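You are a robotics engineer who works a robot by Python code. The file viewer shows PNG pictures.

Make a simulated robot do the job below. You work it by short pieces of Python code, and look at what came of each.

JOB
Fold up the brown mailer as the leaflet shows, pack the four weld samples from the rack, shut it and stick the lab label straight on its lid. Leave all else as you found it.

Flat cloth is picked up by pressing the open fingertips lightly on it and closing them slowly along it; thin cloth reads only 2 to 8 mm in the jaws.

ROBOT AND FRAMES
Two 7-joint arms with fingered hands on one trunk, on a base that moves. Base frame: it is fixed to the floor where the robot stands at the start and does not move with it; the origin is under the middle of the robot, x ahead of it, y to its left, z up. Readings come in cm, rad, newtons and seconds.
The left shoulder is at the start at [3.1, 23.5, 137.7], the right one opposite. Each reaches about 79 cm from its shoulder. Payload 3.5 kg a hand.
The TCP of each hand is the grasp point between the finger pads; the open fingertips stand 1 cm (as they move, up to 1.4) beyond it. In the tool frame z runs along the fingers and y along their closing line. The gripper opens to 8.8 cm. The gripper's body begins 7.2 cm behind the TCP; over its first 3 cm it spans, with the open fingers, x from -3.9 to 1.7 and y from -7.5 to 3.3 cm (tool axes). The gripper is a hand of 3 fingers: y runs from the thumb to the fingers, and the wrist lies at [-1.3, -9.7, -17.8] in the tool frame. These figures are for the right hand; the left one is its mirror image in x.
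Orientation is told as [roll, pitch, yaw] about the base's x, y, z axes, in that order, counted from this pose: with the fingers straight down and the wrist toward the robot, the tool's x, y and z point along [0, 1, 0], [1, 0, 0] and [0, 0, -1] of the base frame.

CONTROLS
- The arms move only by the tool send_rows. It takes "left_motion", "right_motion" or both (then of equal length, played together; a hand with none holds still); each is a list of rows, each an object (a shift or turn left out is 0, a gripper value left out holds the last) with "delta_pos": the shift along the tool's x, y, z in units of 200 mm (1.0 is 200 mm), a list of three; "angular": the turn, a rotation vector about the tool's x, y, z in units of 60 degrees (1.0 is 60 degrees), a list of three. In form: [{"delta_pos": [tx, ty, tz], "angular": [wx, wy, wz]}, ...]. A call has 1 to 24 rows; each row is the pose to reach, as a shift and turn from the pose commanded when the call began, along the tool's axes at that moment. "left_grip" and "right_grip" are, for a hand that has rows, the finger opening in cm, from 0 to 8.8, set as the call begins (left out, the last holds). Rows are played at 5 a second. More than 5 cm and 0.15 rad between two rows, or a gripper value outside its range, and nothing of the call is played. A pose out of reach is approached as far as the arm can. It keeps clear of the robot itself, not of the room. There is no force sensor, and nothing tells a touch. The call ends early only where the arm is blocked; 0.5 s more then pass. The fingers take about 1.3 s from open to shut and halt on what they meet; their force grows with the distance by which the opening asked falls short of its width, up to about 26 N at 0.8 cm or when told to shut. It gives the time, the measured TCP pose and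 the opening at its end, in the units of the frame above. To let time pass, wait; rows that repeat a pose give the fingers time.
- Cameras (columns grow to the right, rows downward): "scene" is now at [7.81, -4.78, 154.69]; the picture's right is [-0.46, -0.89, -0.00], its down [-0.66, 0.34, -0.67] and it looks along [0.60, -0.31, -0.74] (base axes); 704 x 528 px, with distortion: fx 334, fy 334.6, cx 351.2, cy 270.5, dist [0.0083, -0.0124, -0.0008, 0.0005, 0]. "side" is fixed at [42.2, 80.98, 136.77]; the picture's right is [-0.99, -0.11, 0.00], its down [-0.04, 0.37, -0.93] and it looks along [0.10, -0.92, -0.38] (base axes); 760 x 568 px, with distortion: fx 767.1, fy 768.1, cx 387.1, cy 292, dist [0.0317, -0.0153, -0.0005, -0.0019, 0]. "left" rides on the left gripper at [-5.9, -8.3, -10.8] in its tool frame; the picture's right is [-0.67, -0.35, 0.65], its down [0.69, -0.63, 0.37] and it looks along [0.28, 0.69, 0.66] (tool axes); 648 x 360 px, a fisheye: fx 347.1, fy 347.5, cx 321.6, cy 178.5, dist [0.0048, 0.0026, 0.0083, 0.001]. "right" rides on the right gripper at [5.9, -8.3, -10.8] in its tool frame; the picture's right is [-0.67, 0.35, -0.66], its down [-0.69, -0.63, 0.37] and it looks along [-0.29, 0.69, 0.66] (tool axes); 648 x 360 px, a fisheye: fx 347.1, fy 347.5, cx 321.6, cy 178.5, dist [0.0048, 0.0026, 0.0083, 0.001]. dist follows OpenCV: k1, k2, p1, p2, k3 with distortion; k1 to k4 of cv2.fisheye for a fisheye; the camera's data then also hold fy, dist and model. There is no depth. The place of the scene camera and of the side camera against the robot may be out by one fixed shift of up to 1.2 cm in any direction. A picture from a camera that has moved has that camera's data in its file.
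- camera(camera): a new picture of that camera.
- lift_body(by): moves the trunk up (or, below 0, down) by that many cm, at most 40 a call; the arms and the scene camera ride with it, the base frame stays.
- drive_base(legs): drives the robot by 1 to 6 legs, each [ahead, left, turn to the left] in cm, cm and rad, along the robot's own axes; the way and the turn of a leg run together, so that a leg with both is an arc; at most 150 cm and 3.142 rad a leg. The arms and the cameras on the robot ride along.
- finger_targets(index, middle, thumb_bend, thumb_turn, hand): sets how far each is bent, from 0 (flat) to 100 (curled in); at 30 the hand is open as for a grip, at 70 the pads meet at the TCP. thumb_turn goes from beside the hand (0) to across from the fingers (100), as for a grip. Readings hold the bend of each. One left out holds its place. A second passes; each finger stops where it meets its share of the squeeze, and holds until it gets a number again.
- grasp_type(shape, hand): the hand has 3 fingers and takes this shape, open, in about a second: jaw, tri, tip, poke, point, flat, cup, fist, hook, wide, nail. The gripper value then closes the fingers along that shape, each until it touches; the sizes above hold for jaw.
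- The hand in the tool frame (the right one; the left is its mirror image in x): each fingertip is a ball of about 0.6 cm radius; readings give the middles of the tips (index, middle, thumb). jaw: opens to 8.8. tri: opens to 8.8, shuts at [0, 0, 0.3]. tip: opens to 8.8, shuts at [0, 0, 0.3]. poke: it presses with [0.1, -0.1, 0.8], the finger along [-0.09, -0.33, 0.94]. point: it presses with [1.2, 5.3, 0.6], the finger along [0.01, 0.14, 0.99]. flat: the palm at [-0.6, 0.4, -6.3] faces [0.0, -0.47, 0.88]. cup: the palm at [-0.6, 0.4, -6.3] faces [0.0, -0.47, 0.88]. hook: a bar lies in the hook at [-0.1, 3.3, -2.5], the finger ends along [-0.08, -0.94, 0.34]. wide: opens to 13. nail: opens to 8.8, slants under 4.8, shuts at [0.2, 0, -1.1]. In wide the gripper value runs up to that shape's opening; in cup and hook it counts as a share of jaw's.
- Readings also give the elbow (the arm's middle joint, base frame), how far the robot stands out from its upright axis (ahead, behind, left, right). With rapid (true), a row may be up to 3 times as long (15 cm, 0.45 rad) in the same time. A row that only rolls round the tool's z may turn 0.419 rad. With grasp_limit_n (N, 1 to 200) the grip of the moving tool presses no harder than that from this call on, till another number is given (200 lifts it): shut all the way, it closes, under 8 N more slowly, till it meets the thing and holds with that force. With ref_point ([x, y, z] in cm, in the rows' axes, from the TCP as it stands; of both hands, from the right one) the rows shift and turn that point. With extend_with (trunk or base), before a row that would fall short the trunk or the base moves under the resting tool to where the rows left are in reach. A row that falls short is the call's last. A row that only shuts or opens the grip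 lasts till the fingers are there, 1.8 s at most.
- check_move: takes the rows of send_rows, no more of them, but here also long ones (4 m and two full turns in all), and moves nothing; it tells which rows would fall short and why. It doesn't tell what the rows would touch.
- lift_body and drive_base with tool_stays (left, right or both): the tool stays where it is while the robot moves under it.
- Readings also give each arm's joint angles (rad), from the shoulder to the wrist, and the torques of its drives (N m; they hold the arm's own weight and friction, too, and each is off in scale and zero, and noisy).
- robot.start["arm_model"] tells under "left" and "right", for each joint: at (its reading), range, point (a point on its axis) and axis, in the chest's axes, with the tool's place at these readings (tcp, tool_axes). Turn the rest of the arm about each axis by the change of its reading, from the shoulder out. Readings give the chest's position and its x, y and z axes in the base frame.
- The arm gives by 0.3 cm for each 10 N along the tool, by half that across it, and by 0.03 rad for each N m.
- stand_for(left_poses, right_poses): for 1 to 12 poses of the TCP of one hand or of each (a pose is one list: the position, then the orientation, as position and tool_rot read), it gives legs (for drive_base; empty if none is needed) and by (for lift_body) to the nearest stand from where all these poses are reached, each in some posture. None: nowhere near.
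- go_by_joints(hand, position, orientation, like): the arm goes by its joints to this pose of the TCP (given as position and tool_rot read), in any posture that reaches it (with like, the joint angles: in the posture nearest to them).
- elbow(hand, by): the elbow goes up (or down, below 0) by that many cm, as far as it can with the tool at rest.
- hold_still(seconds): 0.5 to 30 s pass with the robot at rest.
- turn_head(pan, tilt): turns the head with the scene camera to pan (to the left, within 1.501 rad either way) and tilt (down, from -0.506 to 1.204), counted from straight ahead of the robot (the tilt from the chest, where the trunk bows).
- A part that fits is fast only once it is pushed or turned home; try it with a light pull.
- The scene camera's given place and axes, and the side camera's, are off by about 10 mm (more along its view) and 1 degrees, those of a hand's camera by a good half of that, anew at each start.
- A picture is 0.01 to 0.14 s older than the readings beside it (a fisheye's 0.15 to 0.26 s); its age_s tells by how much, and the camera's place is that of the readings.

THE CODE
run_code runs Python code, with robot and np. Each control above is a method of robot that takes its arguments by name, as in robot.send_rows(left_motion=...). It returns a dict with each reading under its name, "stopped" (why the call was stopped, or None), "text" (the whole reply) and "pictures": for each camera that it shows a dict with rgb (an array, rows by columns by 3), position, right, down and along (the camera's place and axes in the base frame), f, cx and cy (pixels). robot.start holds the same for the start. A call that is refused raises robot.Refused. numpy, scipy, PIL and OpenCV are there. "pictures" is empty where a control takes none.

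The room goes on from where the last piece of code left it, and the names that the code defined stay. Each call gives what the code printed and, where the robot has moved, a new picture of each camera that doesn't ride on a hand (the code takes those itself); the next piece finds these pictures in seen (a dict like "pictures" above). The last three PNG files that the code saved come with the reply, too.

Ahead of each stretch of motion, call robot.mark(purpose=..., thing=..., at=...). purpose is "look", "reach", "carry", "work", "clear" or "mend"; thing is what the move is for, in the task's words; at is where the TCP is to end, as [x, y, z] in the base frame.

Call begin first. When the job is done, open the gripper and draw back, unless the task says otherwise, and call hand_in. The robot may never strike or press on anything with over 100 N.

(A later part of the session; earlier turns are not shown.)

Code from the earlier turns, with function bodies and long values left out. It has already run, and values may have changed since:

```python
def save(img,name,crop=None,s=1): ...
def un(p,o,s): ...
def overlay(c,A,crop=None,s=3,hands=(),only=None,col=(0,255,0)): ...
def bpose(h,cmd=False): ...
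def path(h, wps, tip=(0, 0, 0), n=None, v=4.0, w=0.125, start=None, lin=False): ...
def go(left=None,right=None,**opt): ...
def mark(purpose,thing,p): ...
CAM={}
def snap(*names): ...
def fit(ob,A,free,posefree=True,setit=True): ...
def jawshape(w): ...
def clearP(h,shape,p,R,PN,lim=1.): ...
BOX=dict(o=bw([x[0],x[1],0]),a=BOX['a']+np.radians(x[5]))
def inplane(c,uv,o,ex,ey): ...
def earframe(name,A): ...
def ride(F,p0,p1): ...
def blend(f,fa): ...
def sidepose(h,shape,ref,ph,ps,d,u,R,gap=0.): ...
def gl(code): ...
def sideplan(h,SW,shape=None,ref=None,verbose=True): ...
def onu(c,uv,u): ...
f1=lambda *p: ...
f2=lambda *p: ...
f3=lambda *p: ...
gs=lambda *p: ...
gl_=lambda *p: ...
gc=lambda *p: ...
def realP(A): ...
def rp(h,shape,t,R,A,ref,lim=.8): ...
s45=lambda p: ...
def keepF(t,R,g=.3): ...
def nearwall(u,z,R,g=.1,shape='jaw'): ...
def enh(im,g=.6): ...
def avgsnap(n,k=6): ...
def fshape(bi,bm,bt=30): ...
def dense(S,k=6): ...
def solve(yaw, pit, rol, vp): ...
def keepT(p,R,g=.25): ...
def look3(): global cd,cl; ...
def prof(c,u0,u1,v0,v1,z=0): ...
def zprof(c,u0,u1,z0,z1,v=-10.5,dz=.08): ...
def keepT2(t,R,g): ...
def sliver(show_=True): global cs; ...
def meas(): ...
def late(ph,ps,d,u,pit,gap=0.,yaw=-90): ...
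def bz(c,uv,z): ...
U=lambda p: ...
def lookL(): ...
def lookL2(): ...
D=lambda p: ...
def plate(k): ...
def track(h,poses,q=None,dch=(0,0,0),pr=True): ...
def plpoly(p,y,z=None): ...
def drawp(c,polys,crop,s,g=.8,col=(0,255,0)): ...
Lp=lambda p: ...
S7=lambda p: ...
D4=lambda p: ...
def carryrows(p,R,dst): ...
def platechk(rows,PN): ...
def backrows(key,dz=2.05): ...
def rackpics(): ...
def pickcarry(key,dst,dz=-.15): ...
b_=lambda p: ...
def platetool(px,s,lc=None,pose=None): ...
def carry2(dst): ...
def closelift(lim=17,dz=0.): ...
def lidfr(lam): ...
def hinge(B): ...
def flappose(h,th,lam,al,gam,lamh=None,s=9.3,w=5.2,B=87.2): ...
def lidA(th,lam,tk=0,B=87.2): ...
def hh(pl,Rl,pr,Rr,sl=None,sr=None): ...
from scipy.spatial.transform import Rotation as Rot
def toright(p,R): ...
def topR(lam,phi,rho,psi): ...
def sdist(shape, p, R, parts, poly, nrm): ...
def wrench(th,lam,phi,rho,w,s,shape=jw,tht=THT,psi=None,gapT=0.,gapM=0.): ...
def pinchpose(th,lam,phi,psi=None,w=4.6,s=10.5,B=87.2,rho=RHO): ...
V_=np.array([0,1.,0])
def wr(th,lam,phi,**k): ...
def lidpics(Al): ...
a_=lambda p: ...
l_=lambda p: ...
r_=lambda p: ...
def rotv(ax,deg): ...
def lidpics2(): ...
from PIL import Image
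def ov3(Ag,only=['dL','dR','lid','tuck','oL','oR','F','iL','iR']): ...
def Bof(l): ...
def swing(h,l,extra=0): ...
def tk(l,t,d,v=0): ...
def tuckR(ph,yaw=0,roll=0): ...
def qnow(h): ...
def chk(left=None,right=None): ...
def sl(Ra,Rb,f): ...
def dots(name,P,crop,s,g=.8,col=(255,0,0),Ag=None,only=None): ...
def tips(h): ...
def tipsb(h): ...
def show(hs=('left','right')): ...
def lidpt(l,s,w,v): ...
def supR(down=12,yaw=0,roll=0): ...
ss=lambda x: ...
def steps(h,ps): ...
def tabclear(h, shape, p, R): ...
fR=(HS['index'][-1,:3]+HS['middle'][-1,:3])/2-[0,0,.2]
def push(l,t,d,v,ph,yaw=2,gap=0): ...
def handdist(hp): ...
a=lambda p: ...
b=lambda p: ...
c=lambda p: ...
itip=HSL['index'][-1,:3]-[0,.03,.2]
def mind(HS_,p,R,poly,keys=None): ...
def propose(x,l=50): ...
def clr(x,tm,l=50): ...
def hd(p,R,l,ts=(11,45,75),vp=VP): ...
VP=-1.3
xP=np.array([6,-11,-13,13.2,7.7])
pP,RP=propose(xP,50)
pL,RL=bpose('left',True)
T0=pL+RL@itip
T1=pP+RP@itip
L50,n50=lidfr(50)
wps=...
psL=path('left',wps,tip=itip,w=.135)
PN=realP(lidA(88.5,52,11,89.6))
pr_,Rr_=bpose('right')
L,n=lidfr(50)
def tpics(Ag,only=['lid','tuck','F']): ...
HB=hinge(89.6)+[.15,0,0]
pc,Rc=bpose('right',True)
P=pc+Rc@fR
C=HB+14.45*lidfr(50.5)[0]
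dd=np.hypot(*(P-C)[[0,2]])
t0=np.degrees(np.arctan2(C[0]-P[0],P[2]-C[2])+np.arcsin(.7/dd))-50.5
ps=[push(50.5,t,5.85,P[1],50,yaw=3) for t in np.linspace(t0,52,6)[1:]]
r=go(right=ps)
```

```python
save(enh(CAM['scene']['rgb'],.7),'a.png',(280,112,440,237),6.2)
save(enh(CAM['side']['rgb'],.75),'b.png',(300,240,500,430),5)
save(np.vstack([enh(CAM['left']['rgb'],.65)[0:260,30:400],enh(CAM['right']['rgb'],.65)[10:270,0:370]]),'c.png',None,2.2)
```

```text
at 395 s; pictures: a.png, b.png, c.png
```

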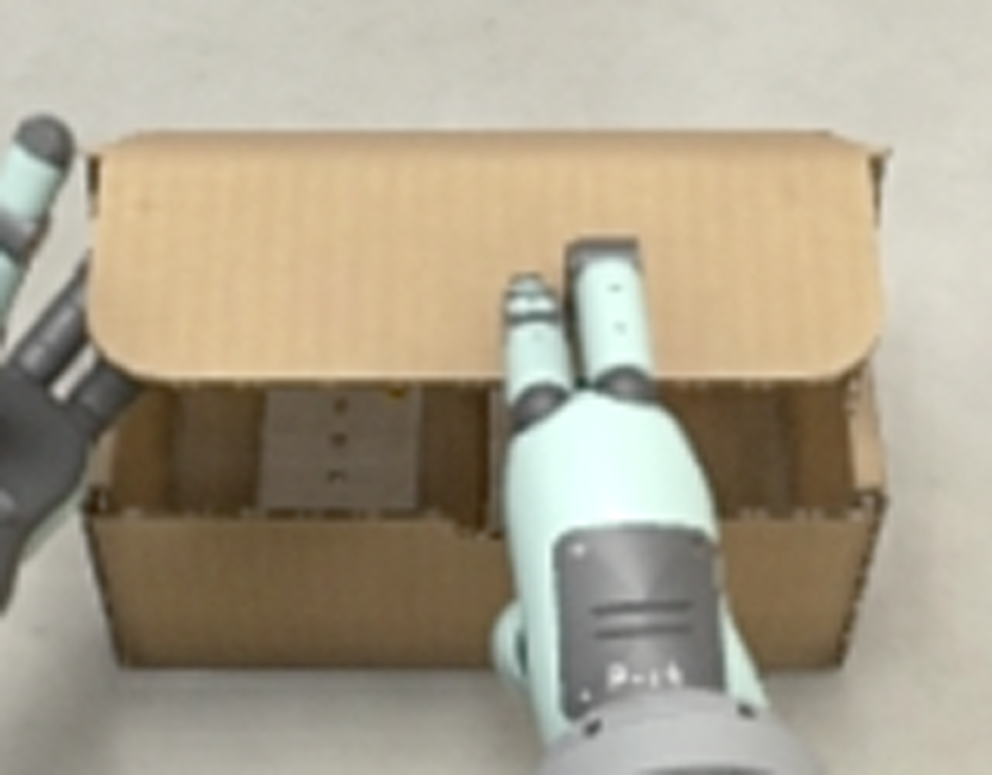

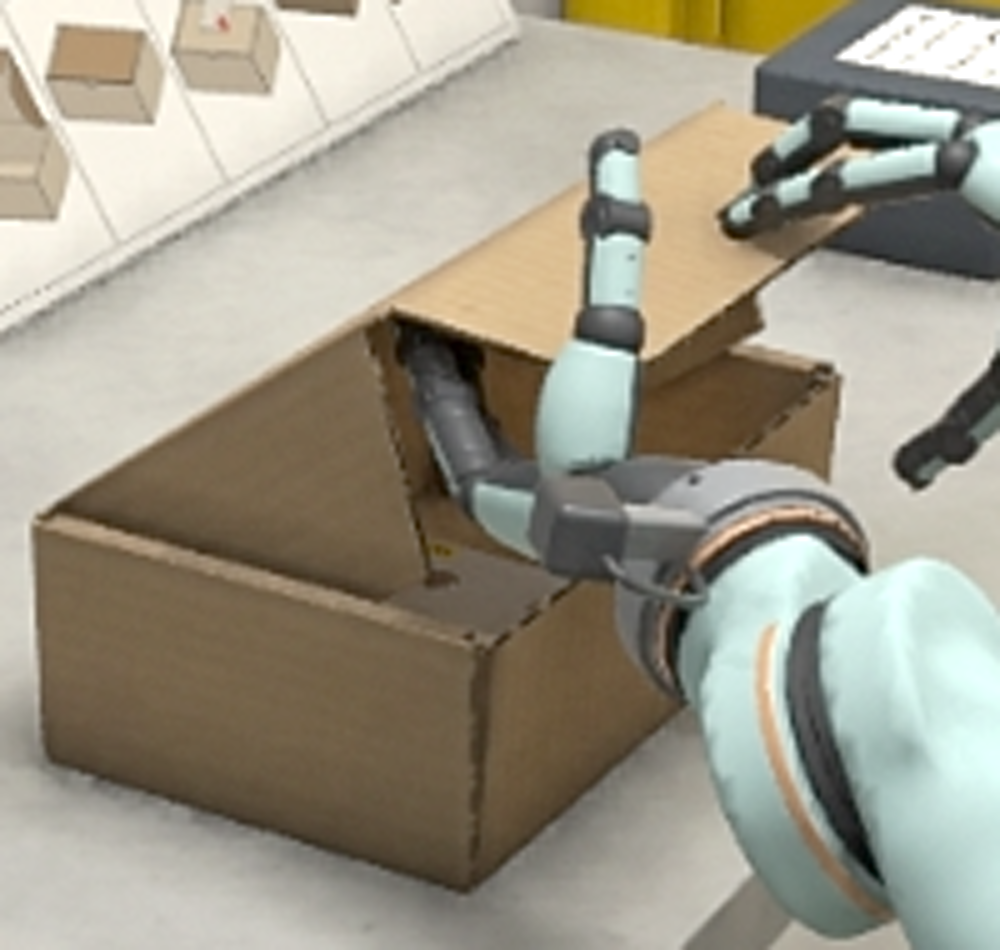

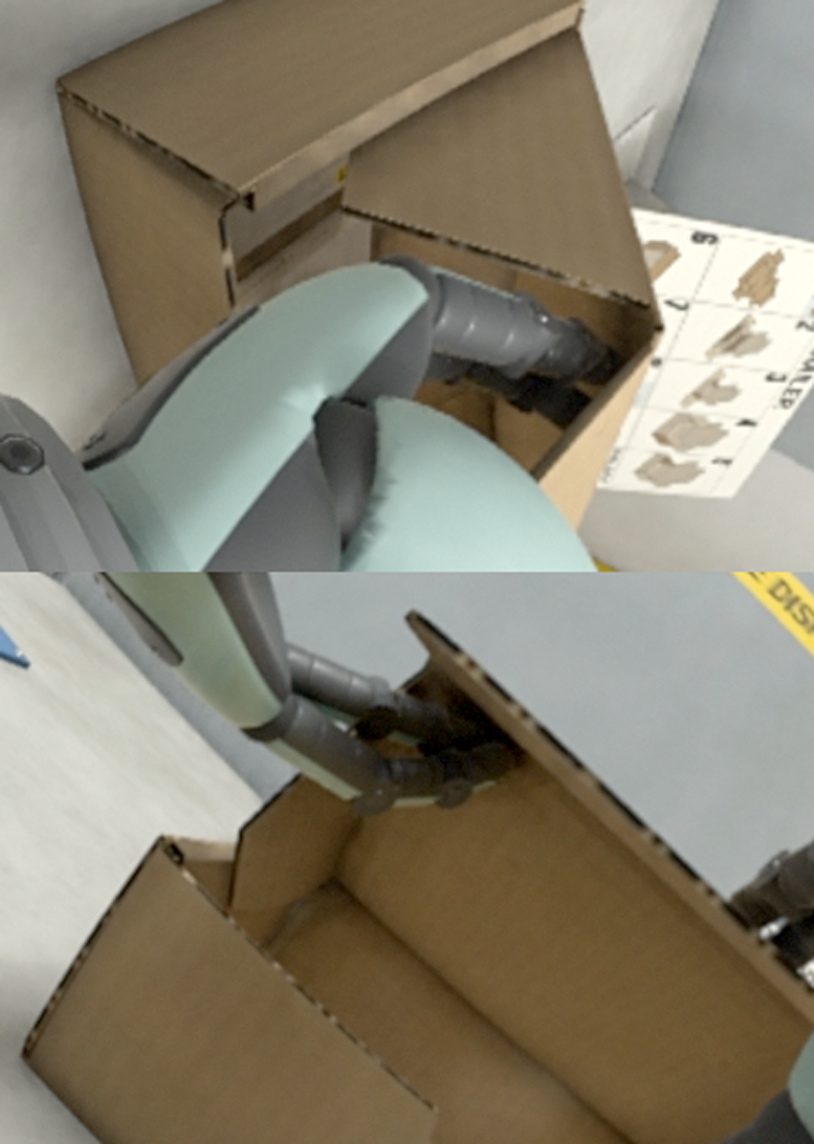

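```python
S,Sd,Lc,Rc_=CAM['scene'],CAM['side'],CAM['left'],CAM['right']
c=lambda p:un(p,(30,0),2.2); d_=lambda p:un((p[0],p[1]-572),(0,10),2.2)
ob=[(S,'F',2,a((96,518))),(S,'F',3,a((882,515))),(S,'F',1,a((125,665))),(S,'F',0,a((838,666))),(S,'lid',3,a((888,151))),(S,'lid',2,a((86,155))),(S,'tuck',4,a((165,381))),(S,'tuck',5,a((808,381))),
 (Sd,'oL',1,b((45,761))),(Sd,'oL',0,b((465,890))),(Sd,'oL',2,b((34,520))),(Sd,'F',3,b((840,377))),(Sd,'F',2,b((490,648))),(Sd,'lid',2,b((390,313))),(Sd,'lid',3,b((720,103))),(Sd,'dL',5,b((427,581))),
 (Lc,'oL',0,c((59,85))),(Lc,'F',2,c((224,208))),(Lc,'lid',2,c((660,328))),(Lc,'dL',5,c((343,208))),
 (Rc_,'F',2,d_((163,838))),(Rc_,'F',1,d_((24,1053)))]
Af=fit(ob,lidA(89,53,42,90),['B','lid','tuck','F']); print(BOX)
lam=Af['lid']-(90-Af['B']); print('lam',lam); HB=hinge(Af['B']); tpics(Af); show()
L,n=lidfr(lam); print('left tips s,w',[np.round([(t-HB)@L,(t-HB)@n,t[1]],2) for t in tipsb('left')[:2]])
C=HB+14.45*L; L2,n2=lidfr(lam+Af['tuck']); print('right tips d,off',[np.round([(t-C)@L2,(t-C)@n2,t[1]],2) for t in tipsb('right')[:2]])
print(clearP('left',jawshape(8.8),*bpose('left'),realP(Af),1.5))
```

```text
shift [ 0.39 -0.08  0.  ] turn -1.23 {'B': 91.1, 'lid': 52.1, 'tuck': 38.4, 'F': 86.0} res [0.6 1.9 1.5 2.1 1.9 2.3 2.1 2.3 0.5 1.4 0.4 1.5 0.6 1.8 0.9 1.6 2.2 1.6 2.1 0.9 2.6 3. ]
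{'o': array([ 53.1 , -26.83,  80.32]), 'a': np.float64(-0.421352394910402)}
lam 53.199999999999996
left wide tcp [-7.44  8.37 18.75] err [-0.15 -0.02 -0.1 ] 0.012 w 8.23 bend [27.0, 30.0, 36.0, 97.0]
   tips [[-3.44, 7.49, 15.32], [-4.29, 6.35, 15.28], [-10.87, 9.44, 22.21]] tool [[-0.46, 5.32, 0.08], [0.92, 5.01, 0.25], [0.02, -4.99, 0.12]]
   q [0.258, 0.175, -0.278, 1.82, 1.208, -0.325, 2.091] elbow [-50.1  29.1   6.7]
right jaw tcp [-12.57  -1.71  13.47] err [-0.09  0.12  0.37] 0.006 w 7.53 bend [35.0, 36.0, 36.0, 98.0]
   tips [[-9.56, -1.24, 16.59], [-9.56, -2.54, 16.6], [-15.11, -1.75, 9.88]] tool [[0.41, 4.33, 0.34], [-0.89, 4.33, 0.25], [-0.03, -4.38, 0.35]]
   q [0.353, 0.23, -0.785, 2.063, -0.534, -1.265, 1.405] elbow [-46.6 -26.8   7.4]
left tips s,w [array([13.18,  0.4 ,  7.49]), array([13.84,  0.94,  6.35])]
right tips d,off [array([ 5.33, -0.33, -1.24]), array([ 5.33, -0.35, -2.54])]
['index-lid -0.5', 'index-tuck 0.2', 'index-dL 0.8', 'middle-lid 0.2', 'middle-tuck 0.3']
at 395 s; pictures: a.png, b.png, c.png
```

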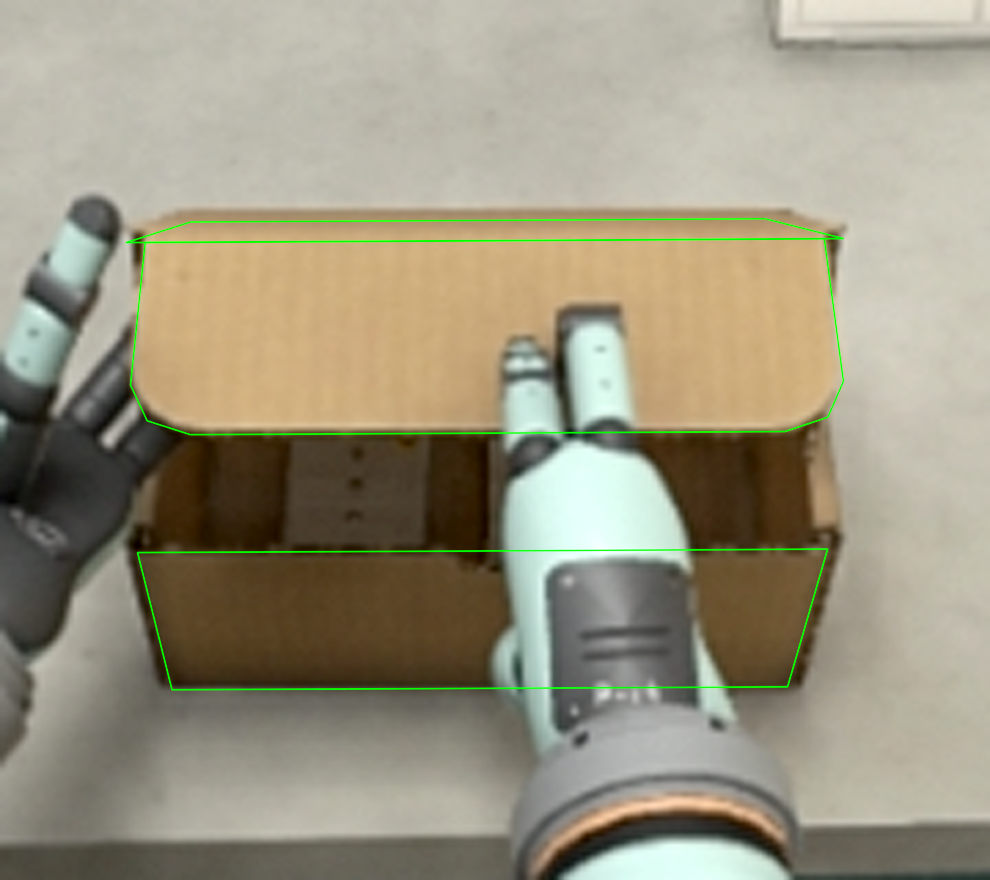

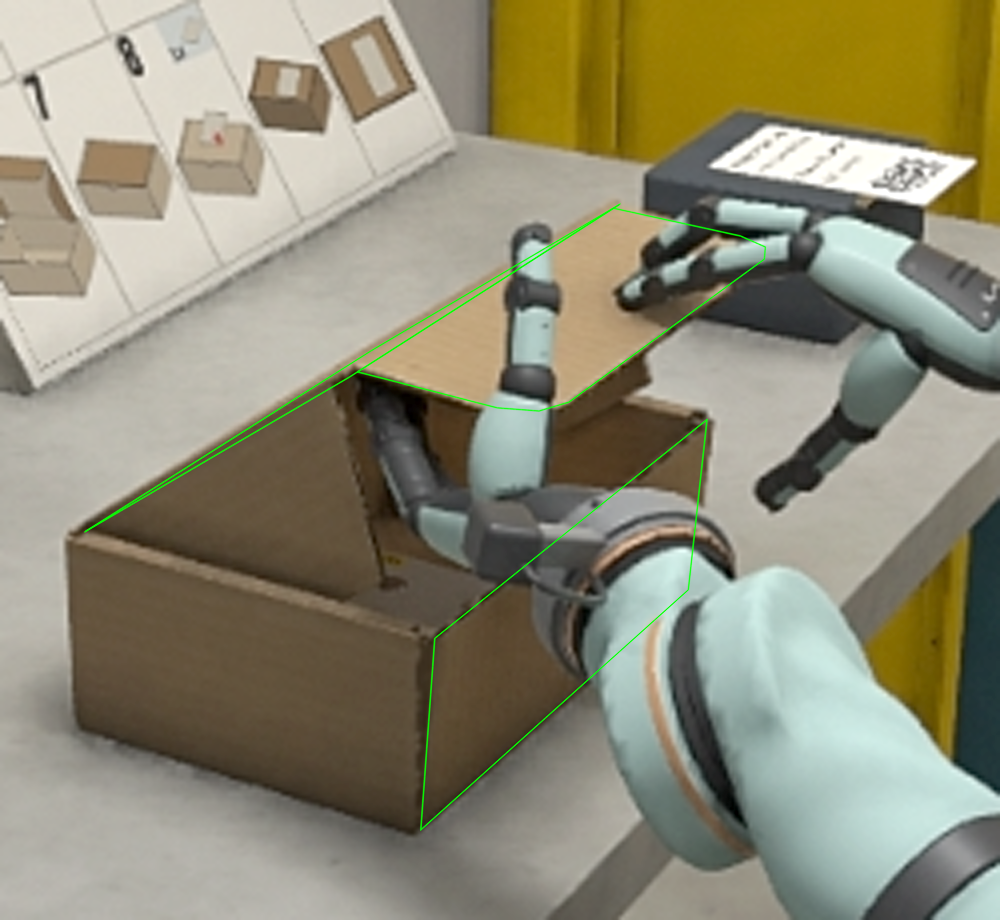

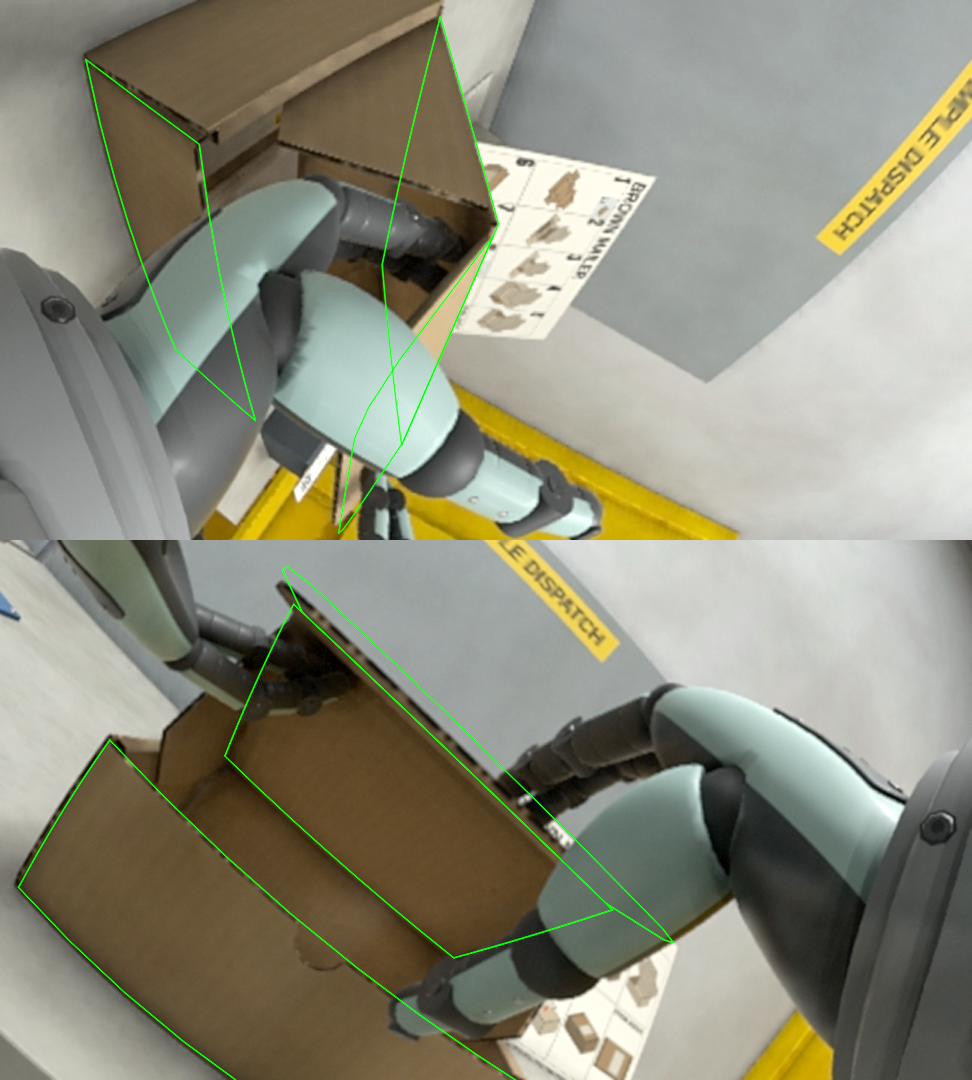

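```python
HB=hinge(90.5); LAM=52.8
def curR():
    pc,Rc=bpose('right',True); P=pc+Rc@fR; C=HB+14.45*lidfr(LAM)[0]; dd=np.hypot(*(P-C)[[0,2]]); return np.sqrt(dd**2-.49),np.degrees(np.arctan2(C[0]-P[0],P[2]-C[2])%(2*np.pi)+np.arcsin(.7/dd))-LAM,P[1]
d1,t0,vv=curR(); print(d1,t0,vv)
ps=[push(LAM,t0+31*f,d1+.3*f,vv,50+2*f,yaw=3) for f in np.linspace(0,1,6)[1:]]
print(steps('right',ps))
mark('work','mailer tuck: fold it in',ps[-1][0])
r=go(right=ps); print(r['stopped']); show(); tpics(lidA(88.5,53,72,90.5))
```

```text
5.539127885433232 45.713957464853195 -1.953949006521957
[(0.6, 0.023), (0.6, 0.007), (0.7, 0.007), (0.7, 0.007), (0.7, 0.007)]
None
left wide tcp [-7.3   8.33 18.89] err [-0.01 -0.06  0.04] 0.008 w 7.95 bend [33.0, 30.0, 36.0, 97.0]
   tips [[-3.55, 7.55, 16.06], [-4.14, 6.31, 15.43], [-10.75, 9.38, 22.34]] tool [[-0.56, 4.72, 0.3], [0.92, 5.01, 0.25], [0.02, -4.99, 0.12]]
   q [0.264, 0.183, -0.284, 1.817, 1.218, -0.312, 2.077] elbow [-49.8  29.4   6.7]
right jaw tcp [-11.85  -1.68  10.36] err [-0.12  0.09  0.4 ] 0.005 w 7.47 bend [37.0, 35.0, 36.0, 98.0]
   tips [[-9.08, -1.22, 13.55], [-8.87, -2.51, 13.62], [-14.25, -1.68, 6.68]] tool [[0.46, 4.22, 0.26], [-0.84, 4.41, 0.32], [-0.03, -4.38, 0.35]]
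   q [0.33, 0.232, -0.812, 1.944, -0.703, -1.19, 1.541] elbow [-47.5 -27.1   7.2]
at 397 s; pictures: scene, side, a.png, b.png, c.png
```

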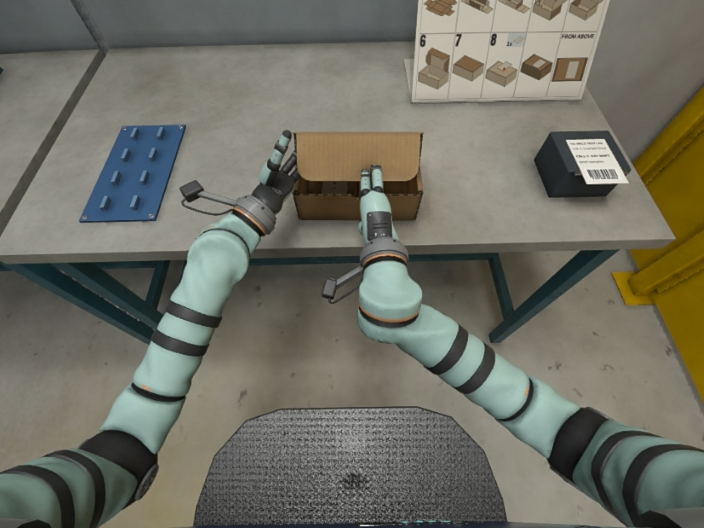

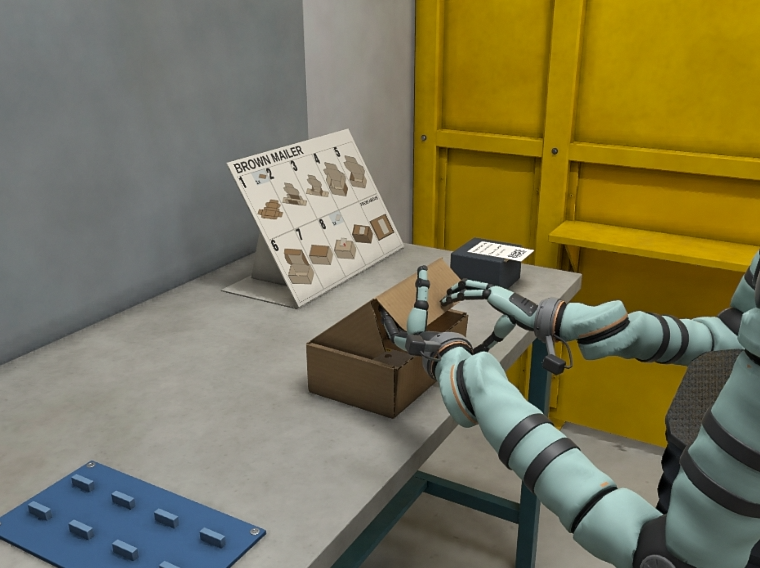

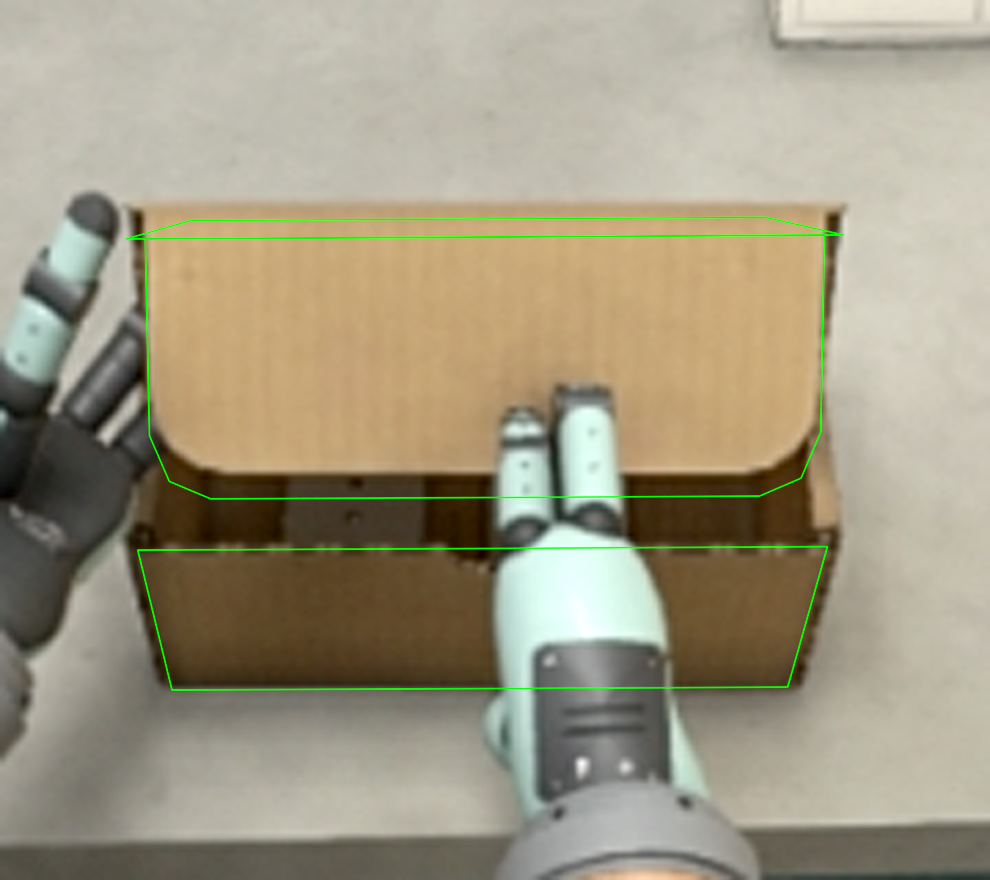

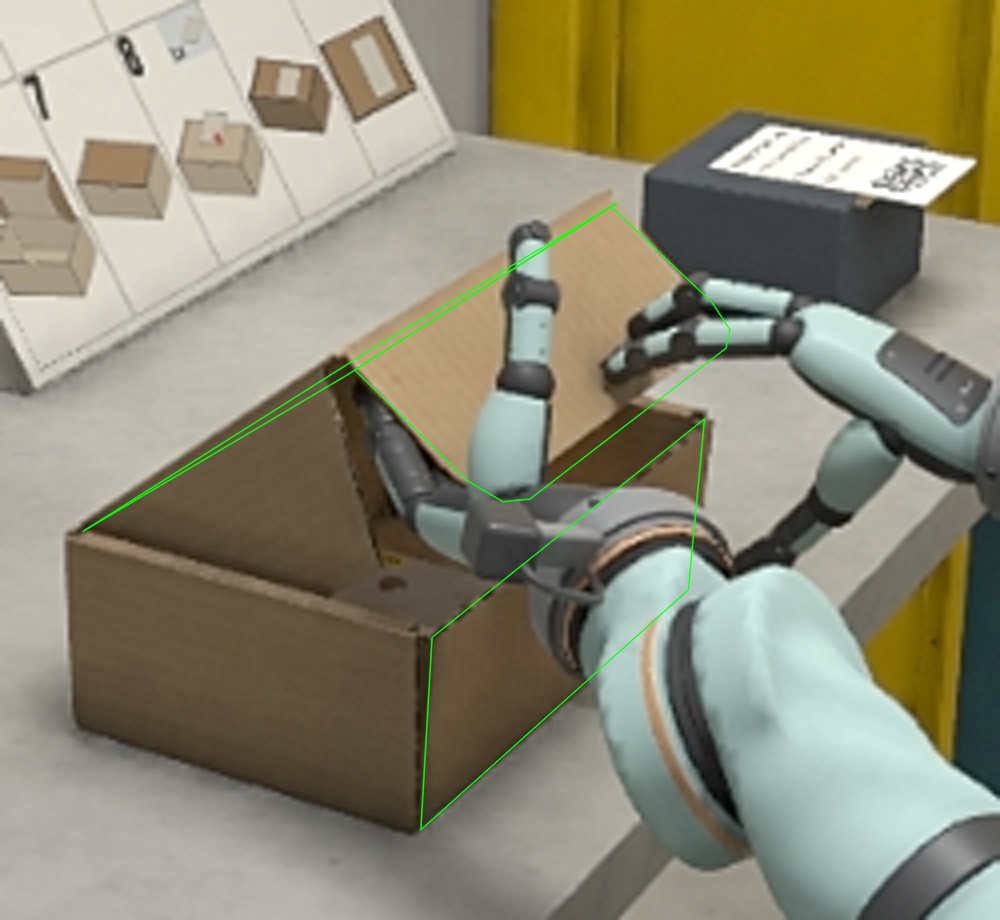

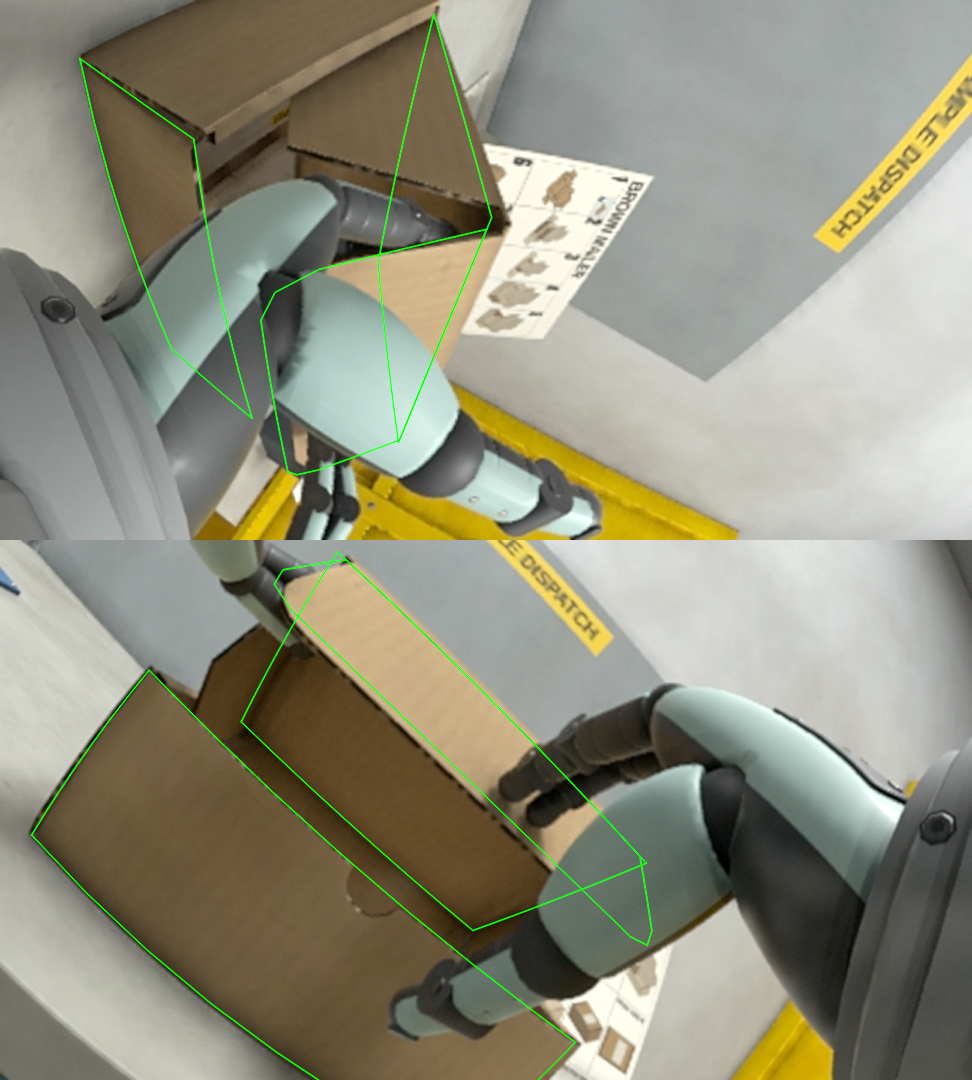

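```python
LAM=50.7; HB=hinge(90); d1,t0,vv=curR(); print(d1,t0,vv)
PN=realP(lidA(88.5,LAM,74,90)); pL,RL=bpose('left',True); print(clearP('left',jawshape(8.8),*bpose('left'),PN,1.2))
def topL(l,tilt=25):
    L,n=lidfr(l); R=np.column_stack([n,-L,-V_]); return R@Rot.from_euler('y',tilt,degrees=True).as_matrix()
RT=topL(70); print(RT.round(2),np.degrees(np.linalg.norm(Rot.from_matrix(RT@RL.T).as_rotvec())))
mtip=np.array([.92,5.03,.05])
T0=pL+RL@mtip; ax=RL@np.array([0.03,.27,.96]); L,n=lidfr(LAM)
wps=[(T0-3.*ax,RL,1.3),(T0-6.5*ax+[0,1.8,.5],sl(RL,RT,.1),2.2),(np.array([-5.,13.6,15.5]),sl(RL,RT,.5),3.),(lidpt(LAM,11.8,-2.6,10.8),sl(RL,RT,.88),3.),(lidpt(LAM,11.3,-1.3,6.5),RT,2.)]
psL=path('left',wps,tip=mtip,w=.135); print(len(psL),max(s[1] for s in steps('left',psL)),chk(left=psL))
pr_,Rr_=bpose('right')
for p,R in psL: print((p+R@mtip).round(1),clearP('left',jawshape(8.8),p,R,PN,1.),handdist({'left':(jawshape(8.8),p,R),'right':(jawshape(7.5),pr_,Rr_)}),tabclear('left',jawshape(8.8),p,R))
```

```text
6.40256921563283 79.43005449880955 -1.9539490065219542
['palm-tuck 0.5', 'index-lid -0.0', 'index-tuck 0.1', 'index-dL 1.0', 'middle-lid 0.7', 'middle-tuck 0.2']
[[-0.31  0.94 -0.14]
 [ 0.42  0.   -0.91]
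 [-0.85 -0.34 -0.4 ]] 87.53938549808804
16 0.131 every row is in reach
[-4.9  7.  14.6] ['index-lid 0.9', 'index-tuck 0.3', 'middle-tuck 0.3'] (8.0, 'middle', 'index') (9.7, 'wrist')
[-5.8  7.9 14.1] ['index-tuck 0.4', 'index-dL 1.0', 'middle-tuck 0.3'] (8.4, 'middle', 'index') (9.7, 'flange')
[-6.8  9.3 13.4] ['index-tuck 0.5', 'middle-tuck 0.2'] (9.5, 'middle', 'index') (9.6, 'flange')
[-8.1 11.5 12.8] [] (11.4, 'middle', 'index') (9.1, 'middle')
[-8.3 12.4 12.7] [] (12.3, 'middle', 'index') (9.3, 'middle')
[-7.9 12.9 13.2] [] (12.8, 'middle', 'index') (10.1, 'middle')
[-7.1 13.3 13.9] [] (13.2, 'middle', 'index') (11.2, 'wrist')
[-6.2 13.5 14.7] [] (13.6, 'middle', 'index') (12.3, 'wrist')
[-5.2 13.6 15.4] [] (14.0, 'middle', 'index') (13.5, 'middle')
[-4.1 13.5 15.9] [] (14.2, 'middle', 'index') (14.4, 'middle')
[-2.7 13.  16.4] [] (14.4, 'middle', 'index') (15.3, 'middle')
[-1.2 12.3 16.9] [] (14.0, 'thumb', 'index') (16.2, 'middle')
[-0.2 11.4 17.2] [] (13.2, 'thumb', 'index') (16.6, 'middle')
[ 0.  10.4 17.2] [] (12.1, 'thumb', 'index') (16.8, 'middle')
[-0.1  8.7 16.7] [] (10.3, 'thumb', 'index') (16.3, 'middle')
[-0.4  6.5 15.9] ['middle-lid 0.5'] (7.8, 'thumb', 'index') (15.5, 'middle')
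at 399 s; pictures: scene, side
```

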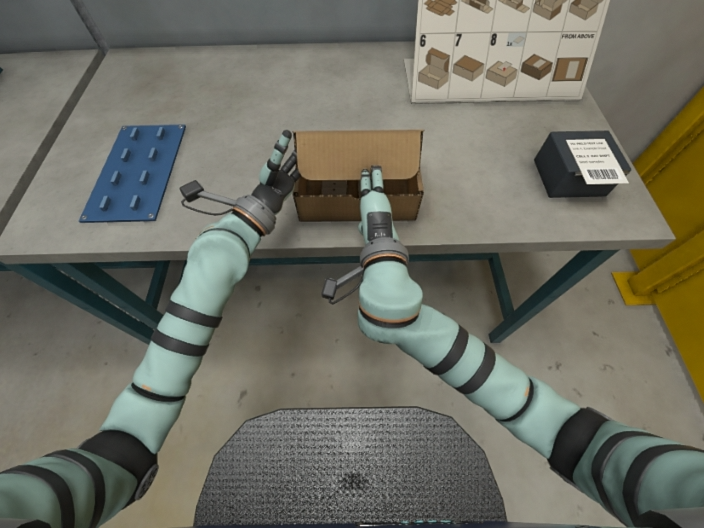

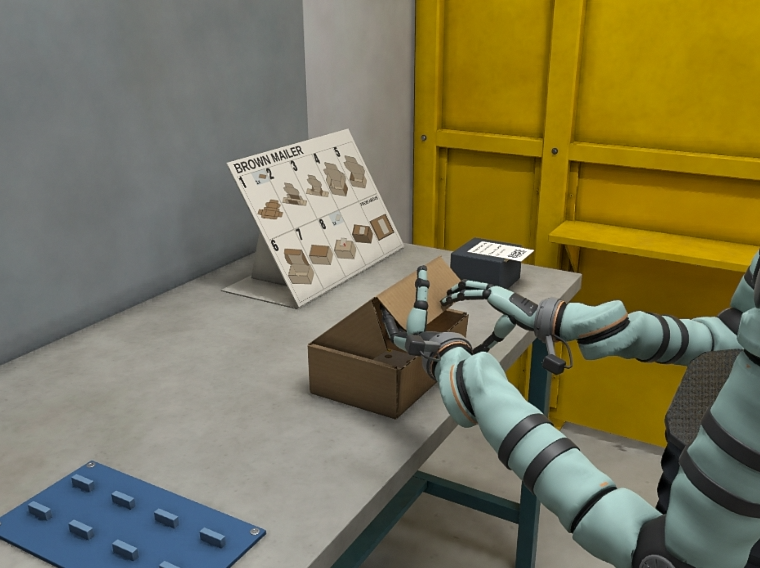

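```python
tpics(lidA(88.5,49.5,77,90))
```

```text
at 401 s; pictures: a.png, b.png, c.png
```

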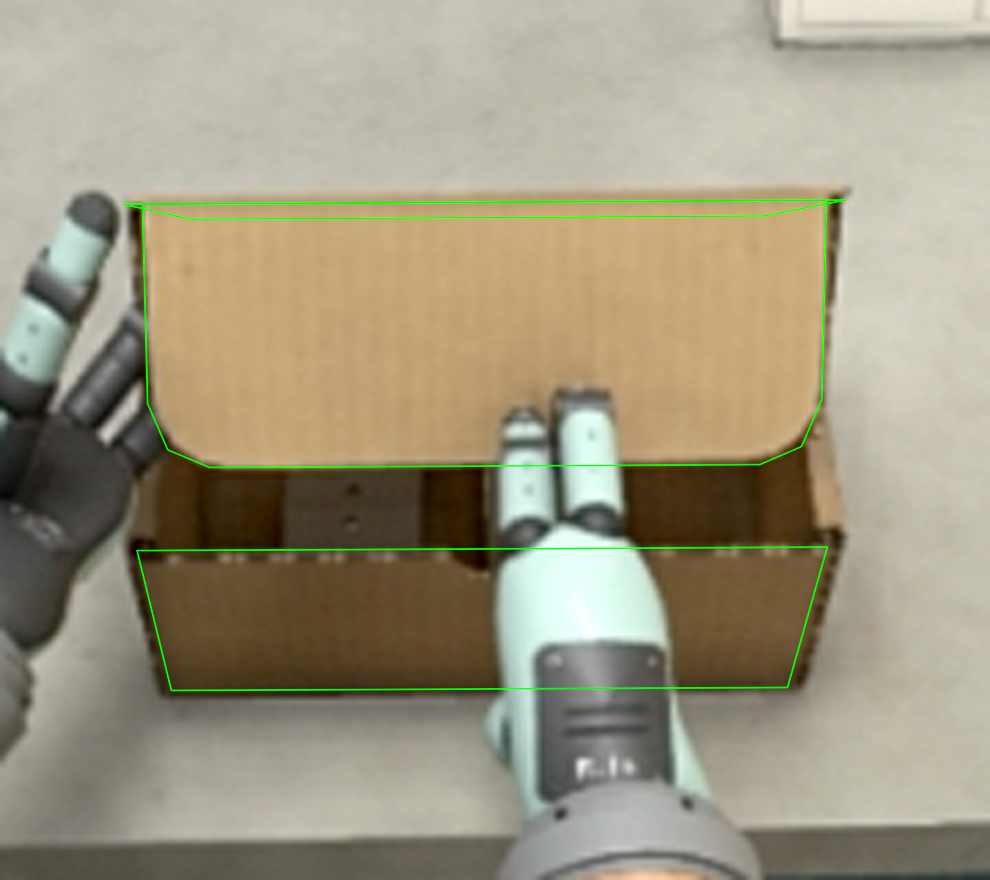

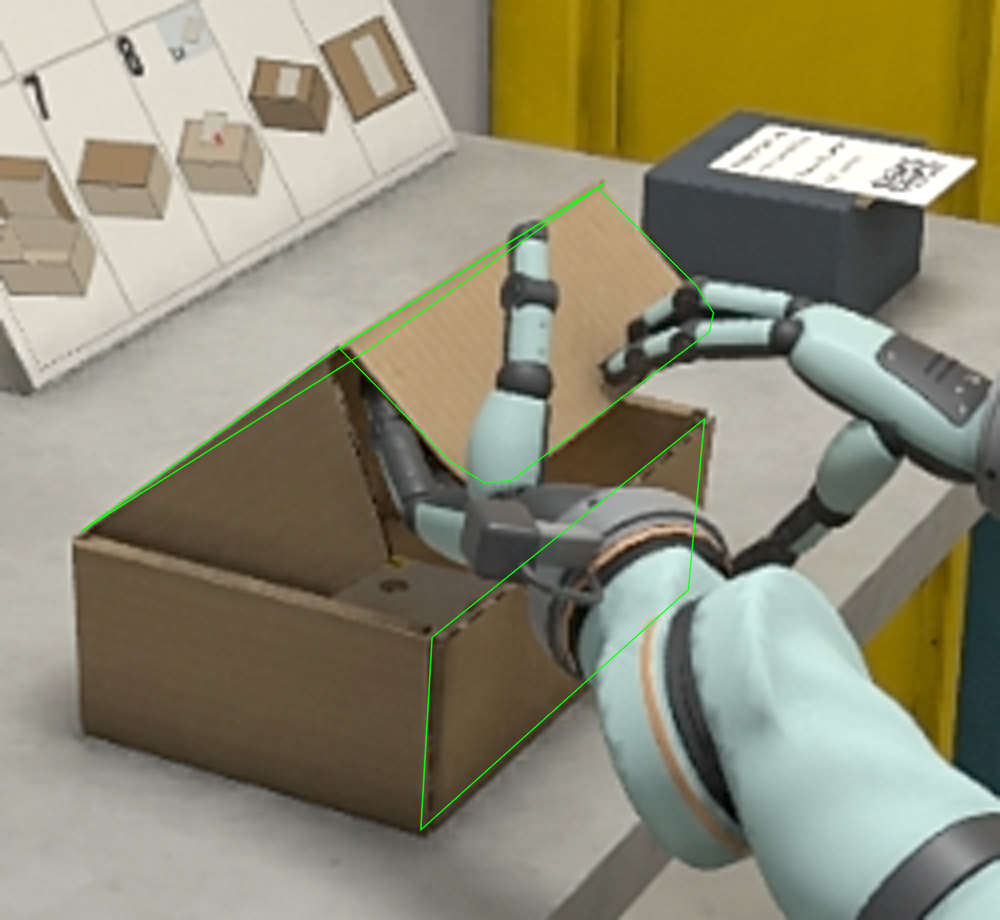

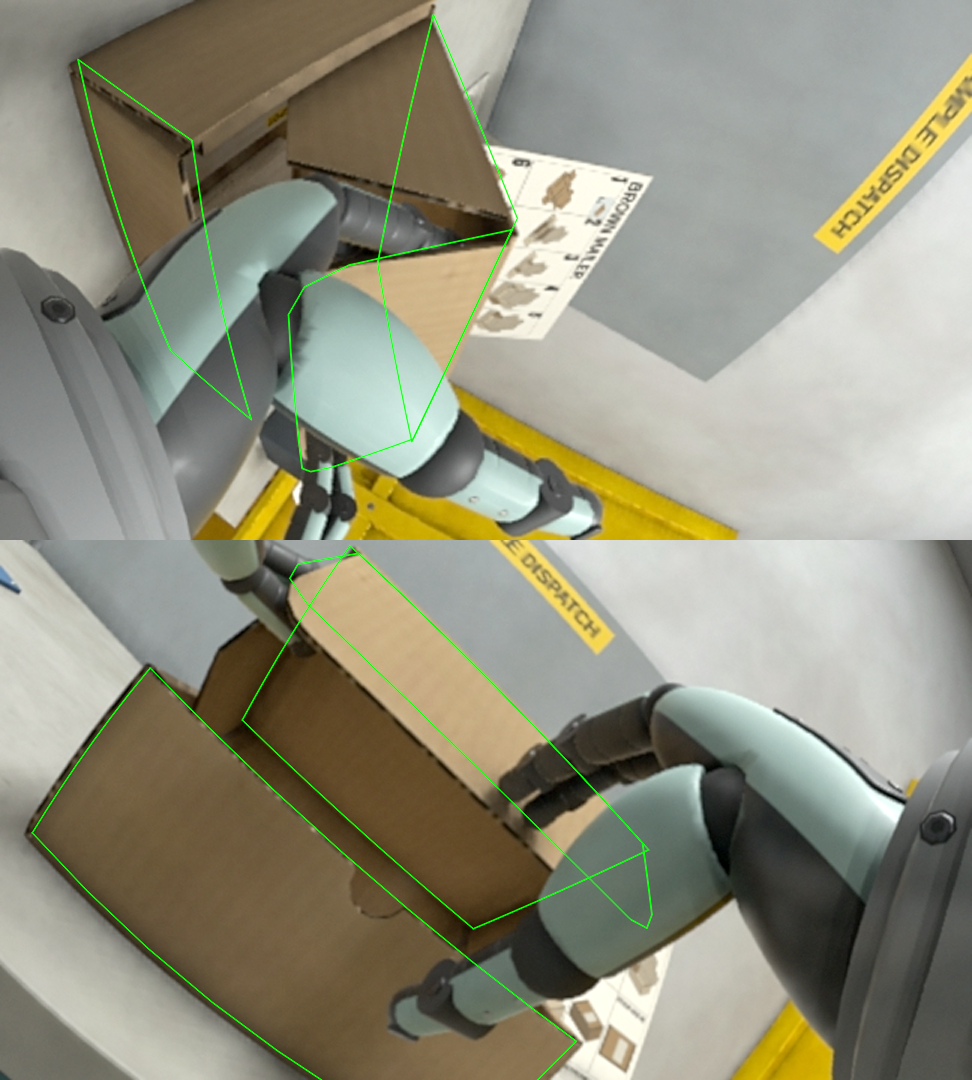

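```python
np_=lidfr(128)[1]; LAM=49.5
wps=[(T0-1.2*ax+.35*np_,RL,.9),(T0-3.2*ax+.5*np_,RL,1.3),(T0-6.5*ax+[0,2.0,.3]+.4*np_,sl(RL,RT,.1),2.2),(np.array([-5.,13.8,15.5]),sl(RL,RT,.5),3.),(lidpt(LAM,11.8,-2.7,10.8),sl(RL,RT,.88),3.),(lidpt(LAM,11.3,-1.3,6.5),RT,2.)]
psL=path('left',wps,tip=mtip,w=.135); print(len(psL),max(s[1] for s in steps('left',psL)))
mark('reach','mailer lid: top, to press it shut',psL[-1][0])
r=go(left=psL); print(r['stopped']); show(); tpics(lidA(88.5,51,75,90))
```

```text
17 0.128
None
left wide tcp [-4.85  5.97 18.67] err [-0.17 -0.18  0.07] 0.007 w 8.09 bend [31.0, 30.0, 36.0, 97.0]
   tips [[-0.24, 5.5, 17.27], [-0.45, 6.11, 16.09], [-9.57, 5.9, 20.3]] tool [[-0.41, 4.81, 0.3], [0.92, 5.01, 0.25], [0.02, -4.99, 0.12]]
   q [0.887, 0.705, -0.578, 1.632, 1.588, -1.025, 1.543] elbow [-33.8  39.7  21.5]
right jaw tcp [-11.89  -1.77  10.11] err [-0.15 -0.    0.15] 0.002 w 7.48 bend [36.0, 36.0, 36.0, 98.0]
   tips [[-9.1, -1.31, 13.29], [-8.9, -2.58, 13.32], [-14.3, -1.78, 6.44]] tool [[0.46, 4.22, 0.26], [-0.82, 4.37, 0.34], [-0.03, -4.38, 0.35]]
   q [0.33, 0.232, -0.81, 1.946, -0.696, -1.19, 1.536] elbow [-47.5 -27.1   7.2]
at 406 s; pictures: scene, side, a.png, b.png, c.png
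```

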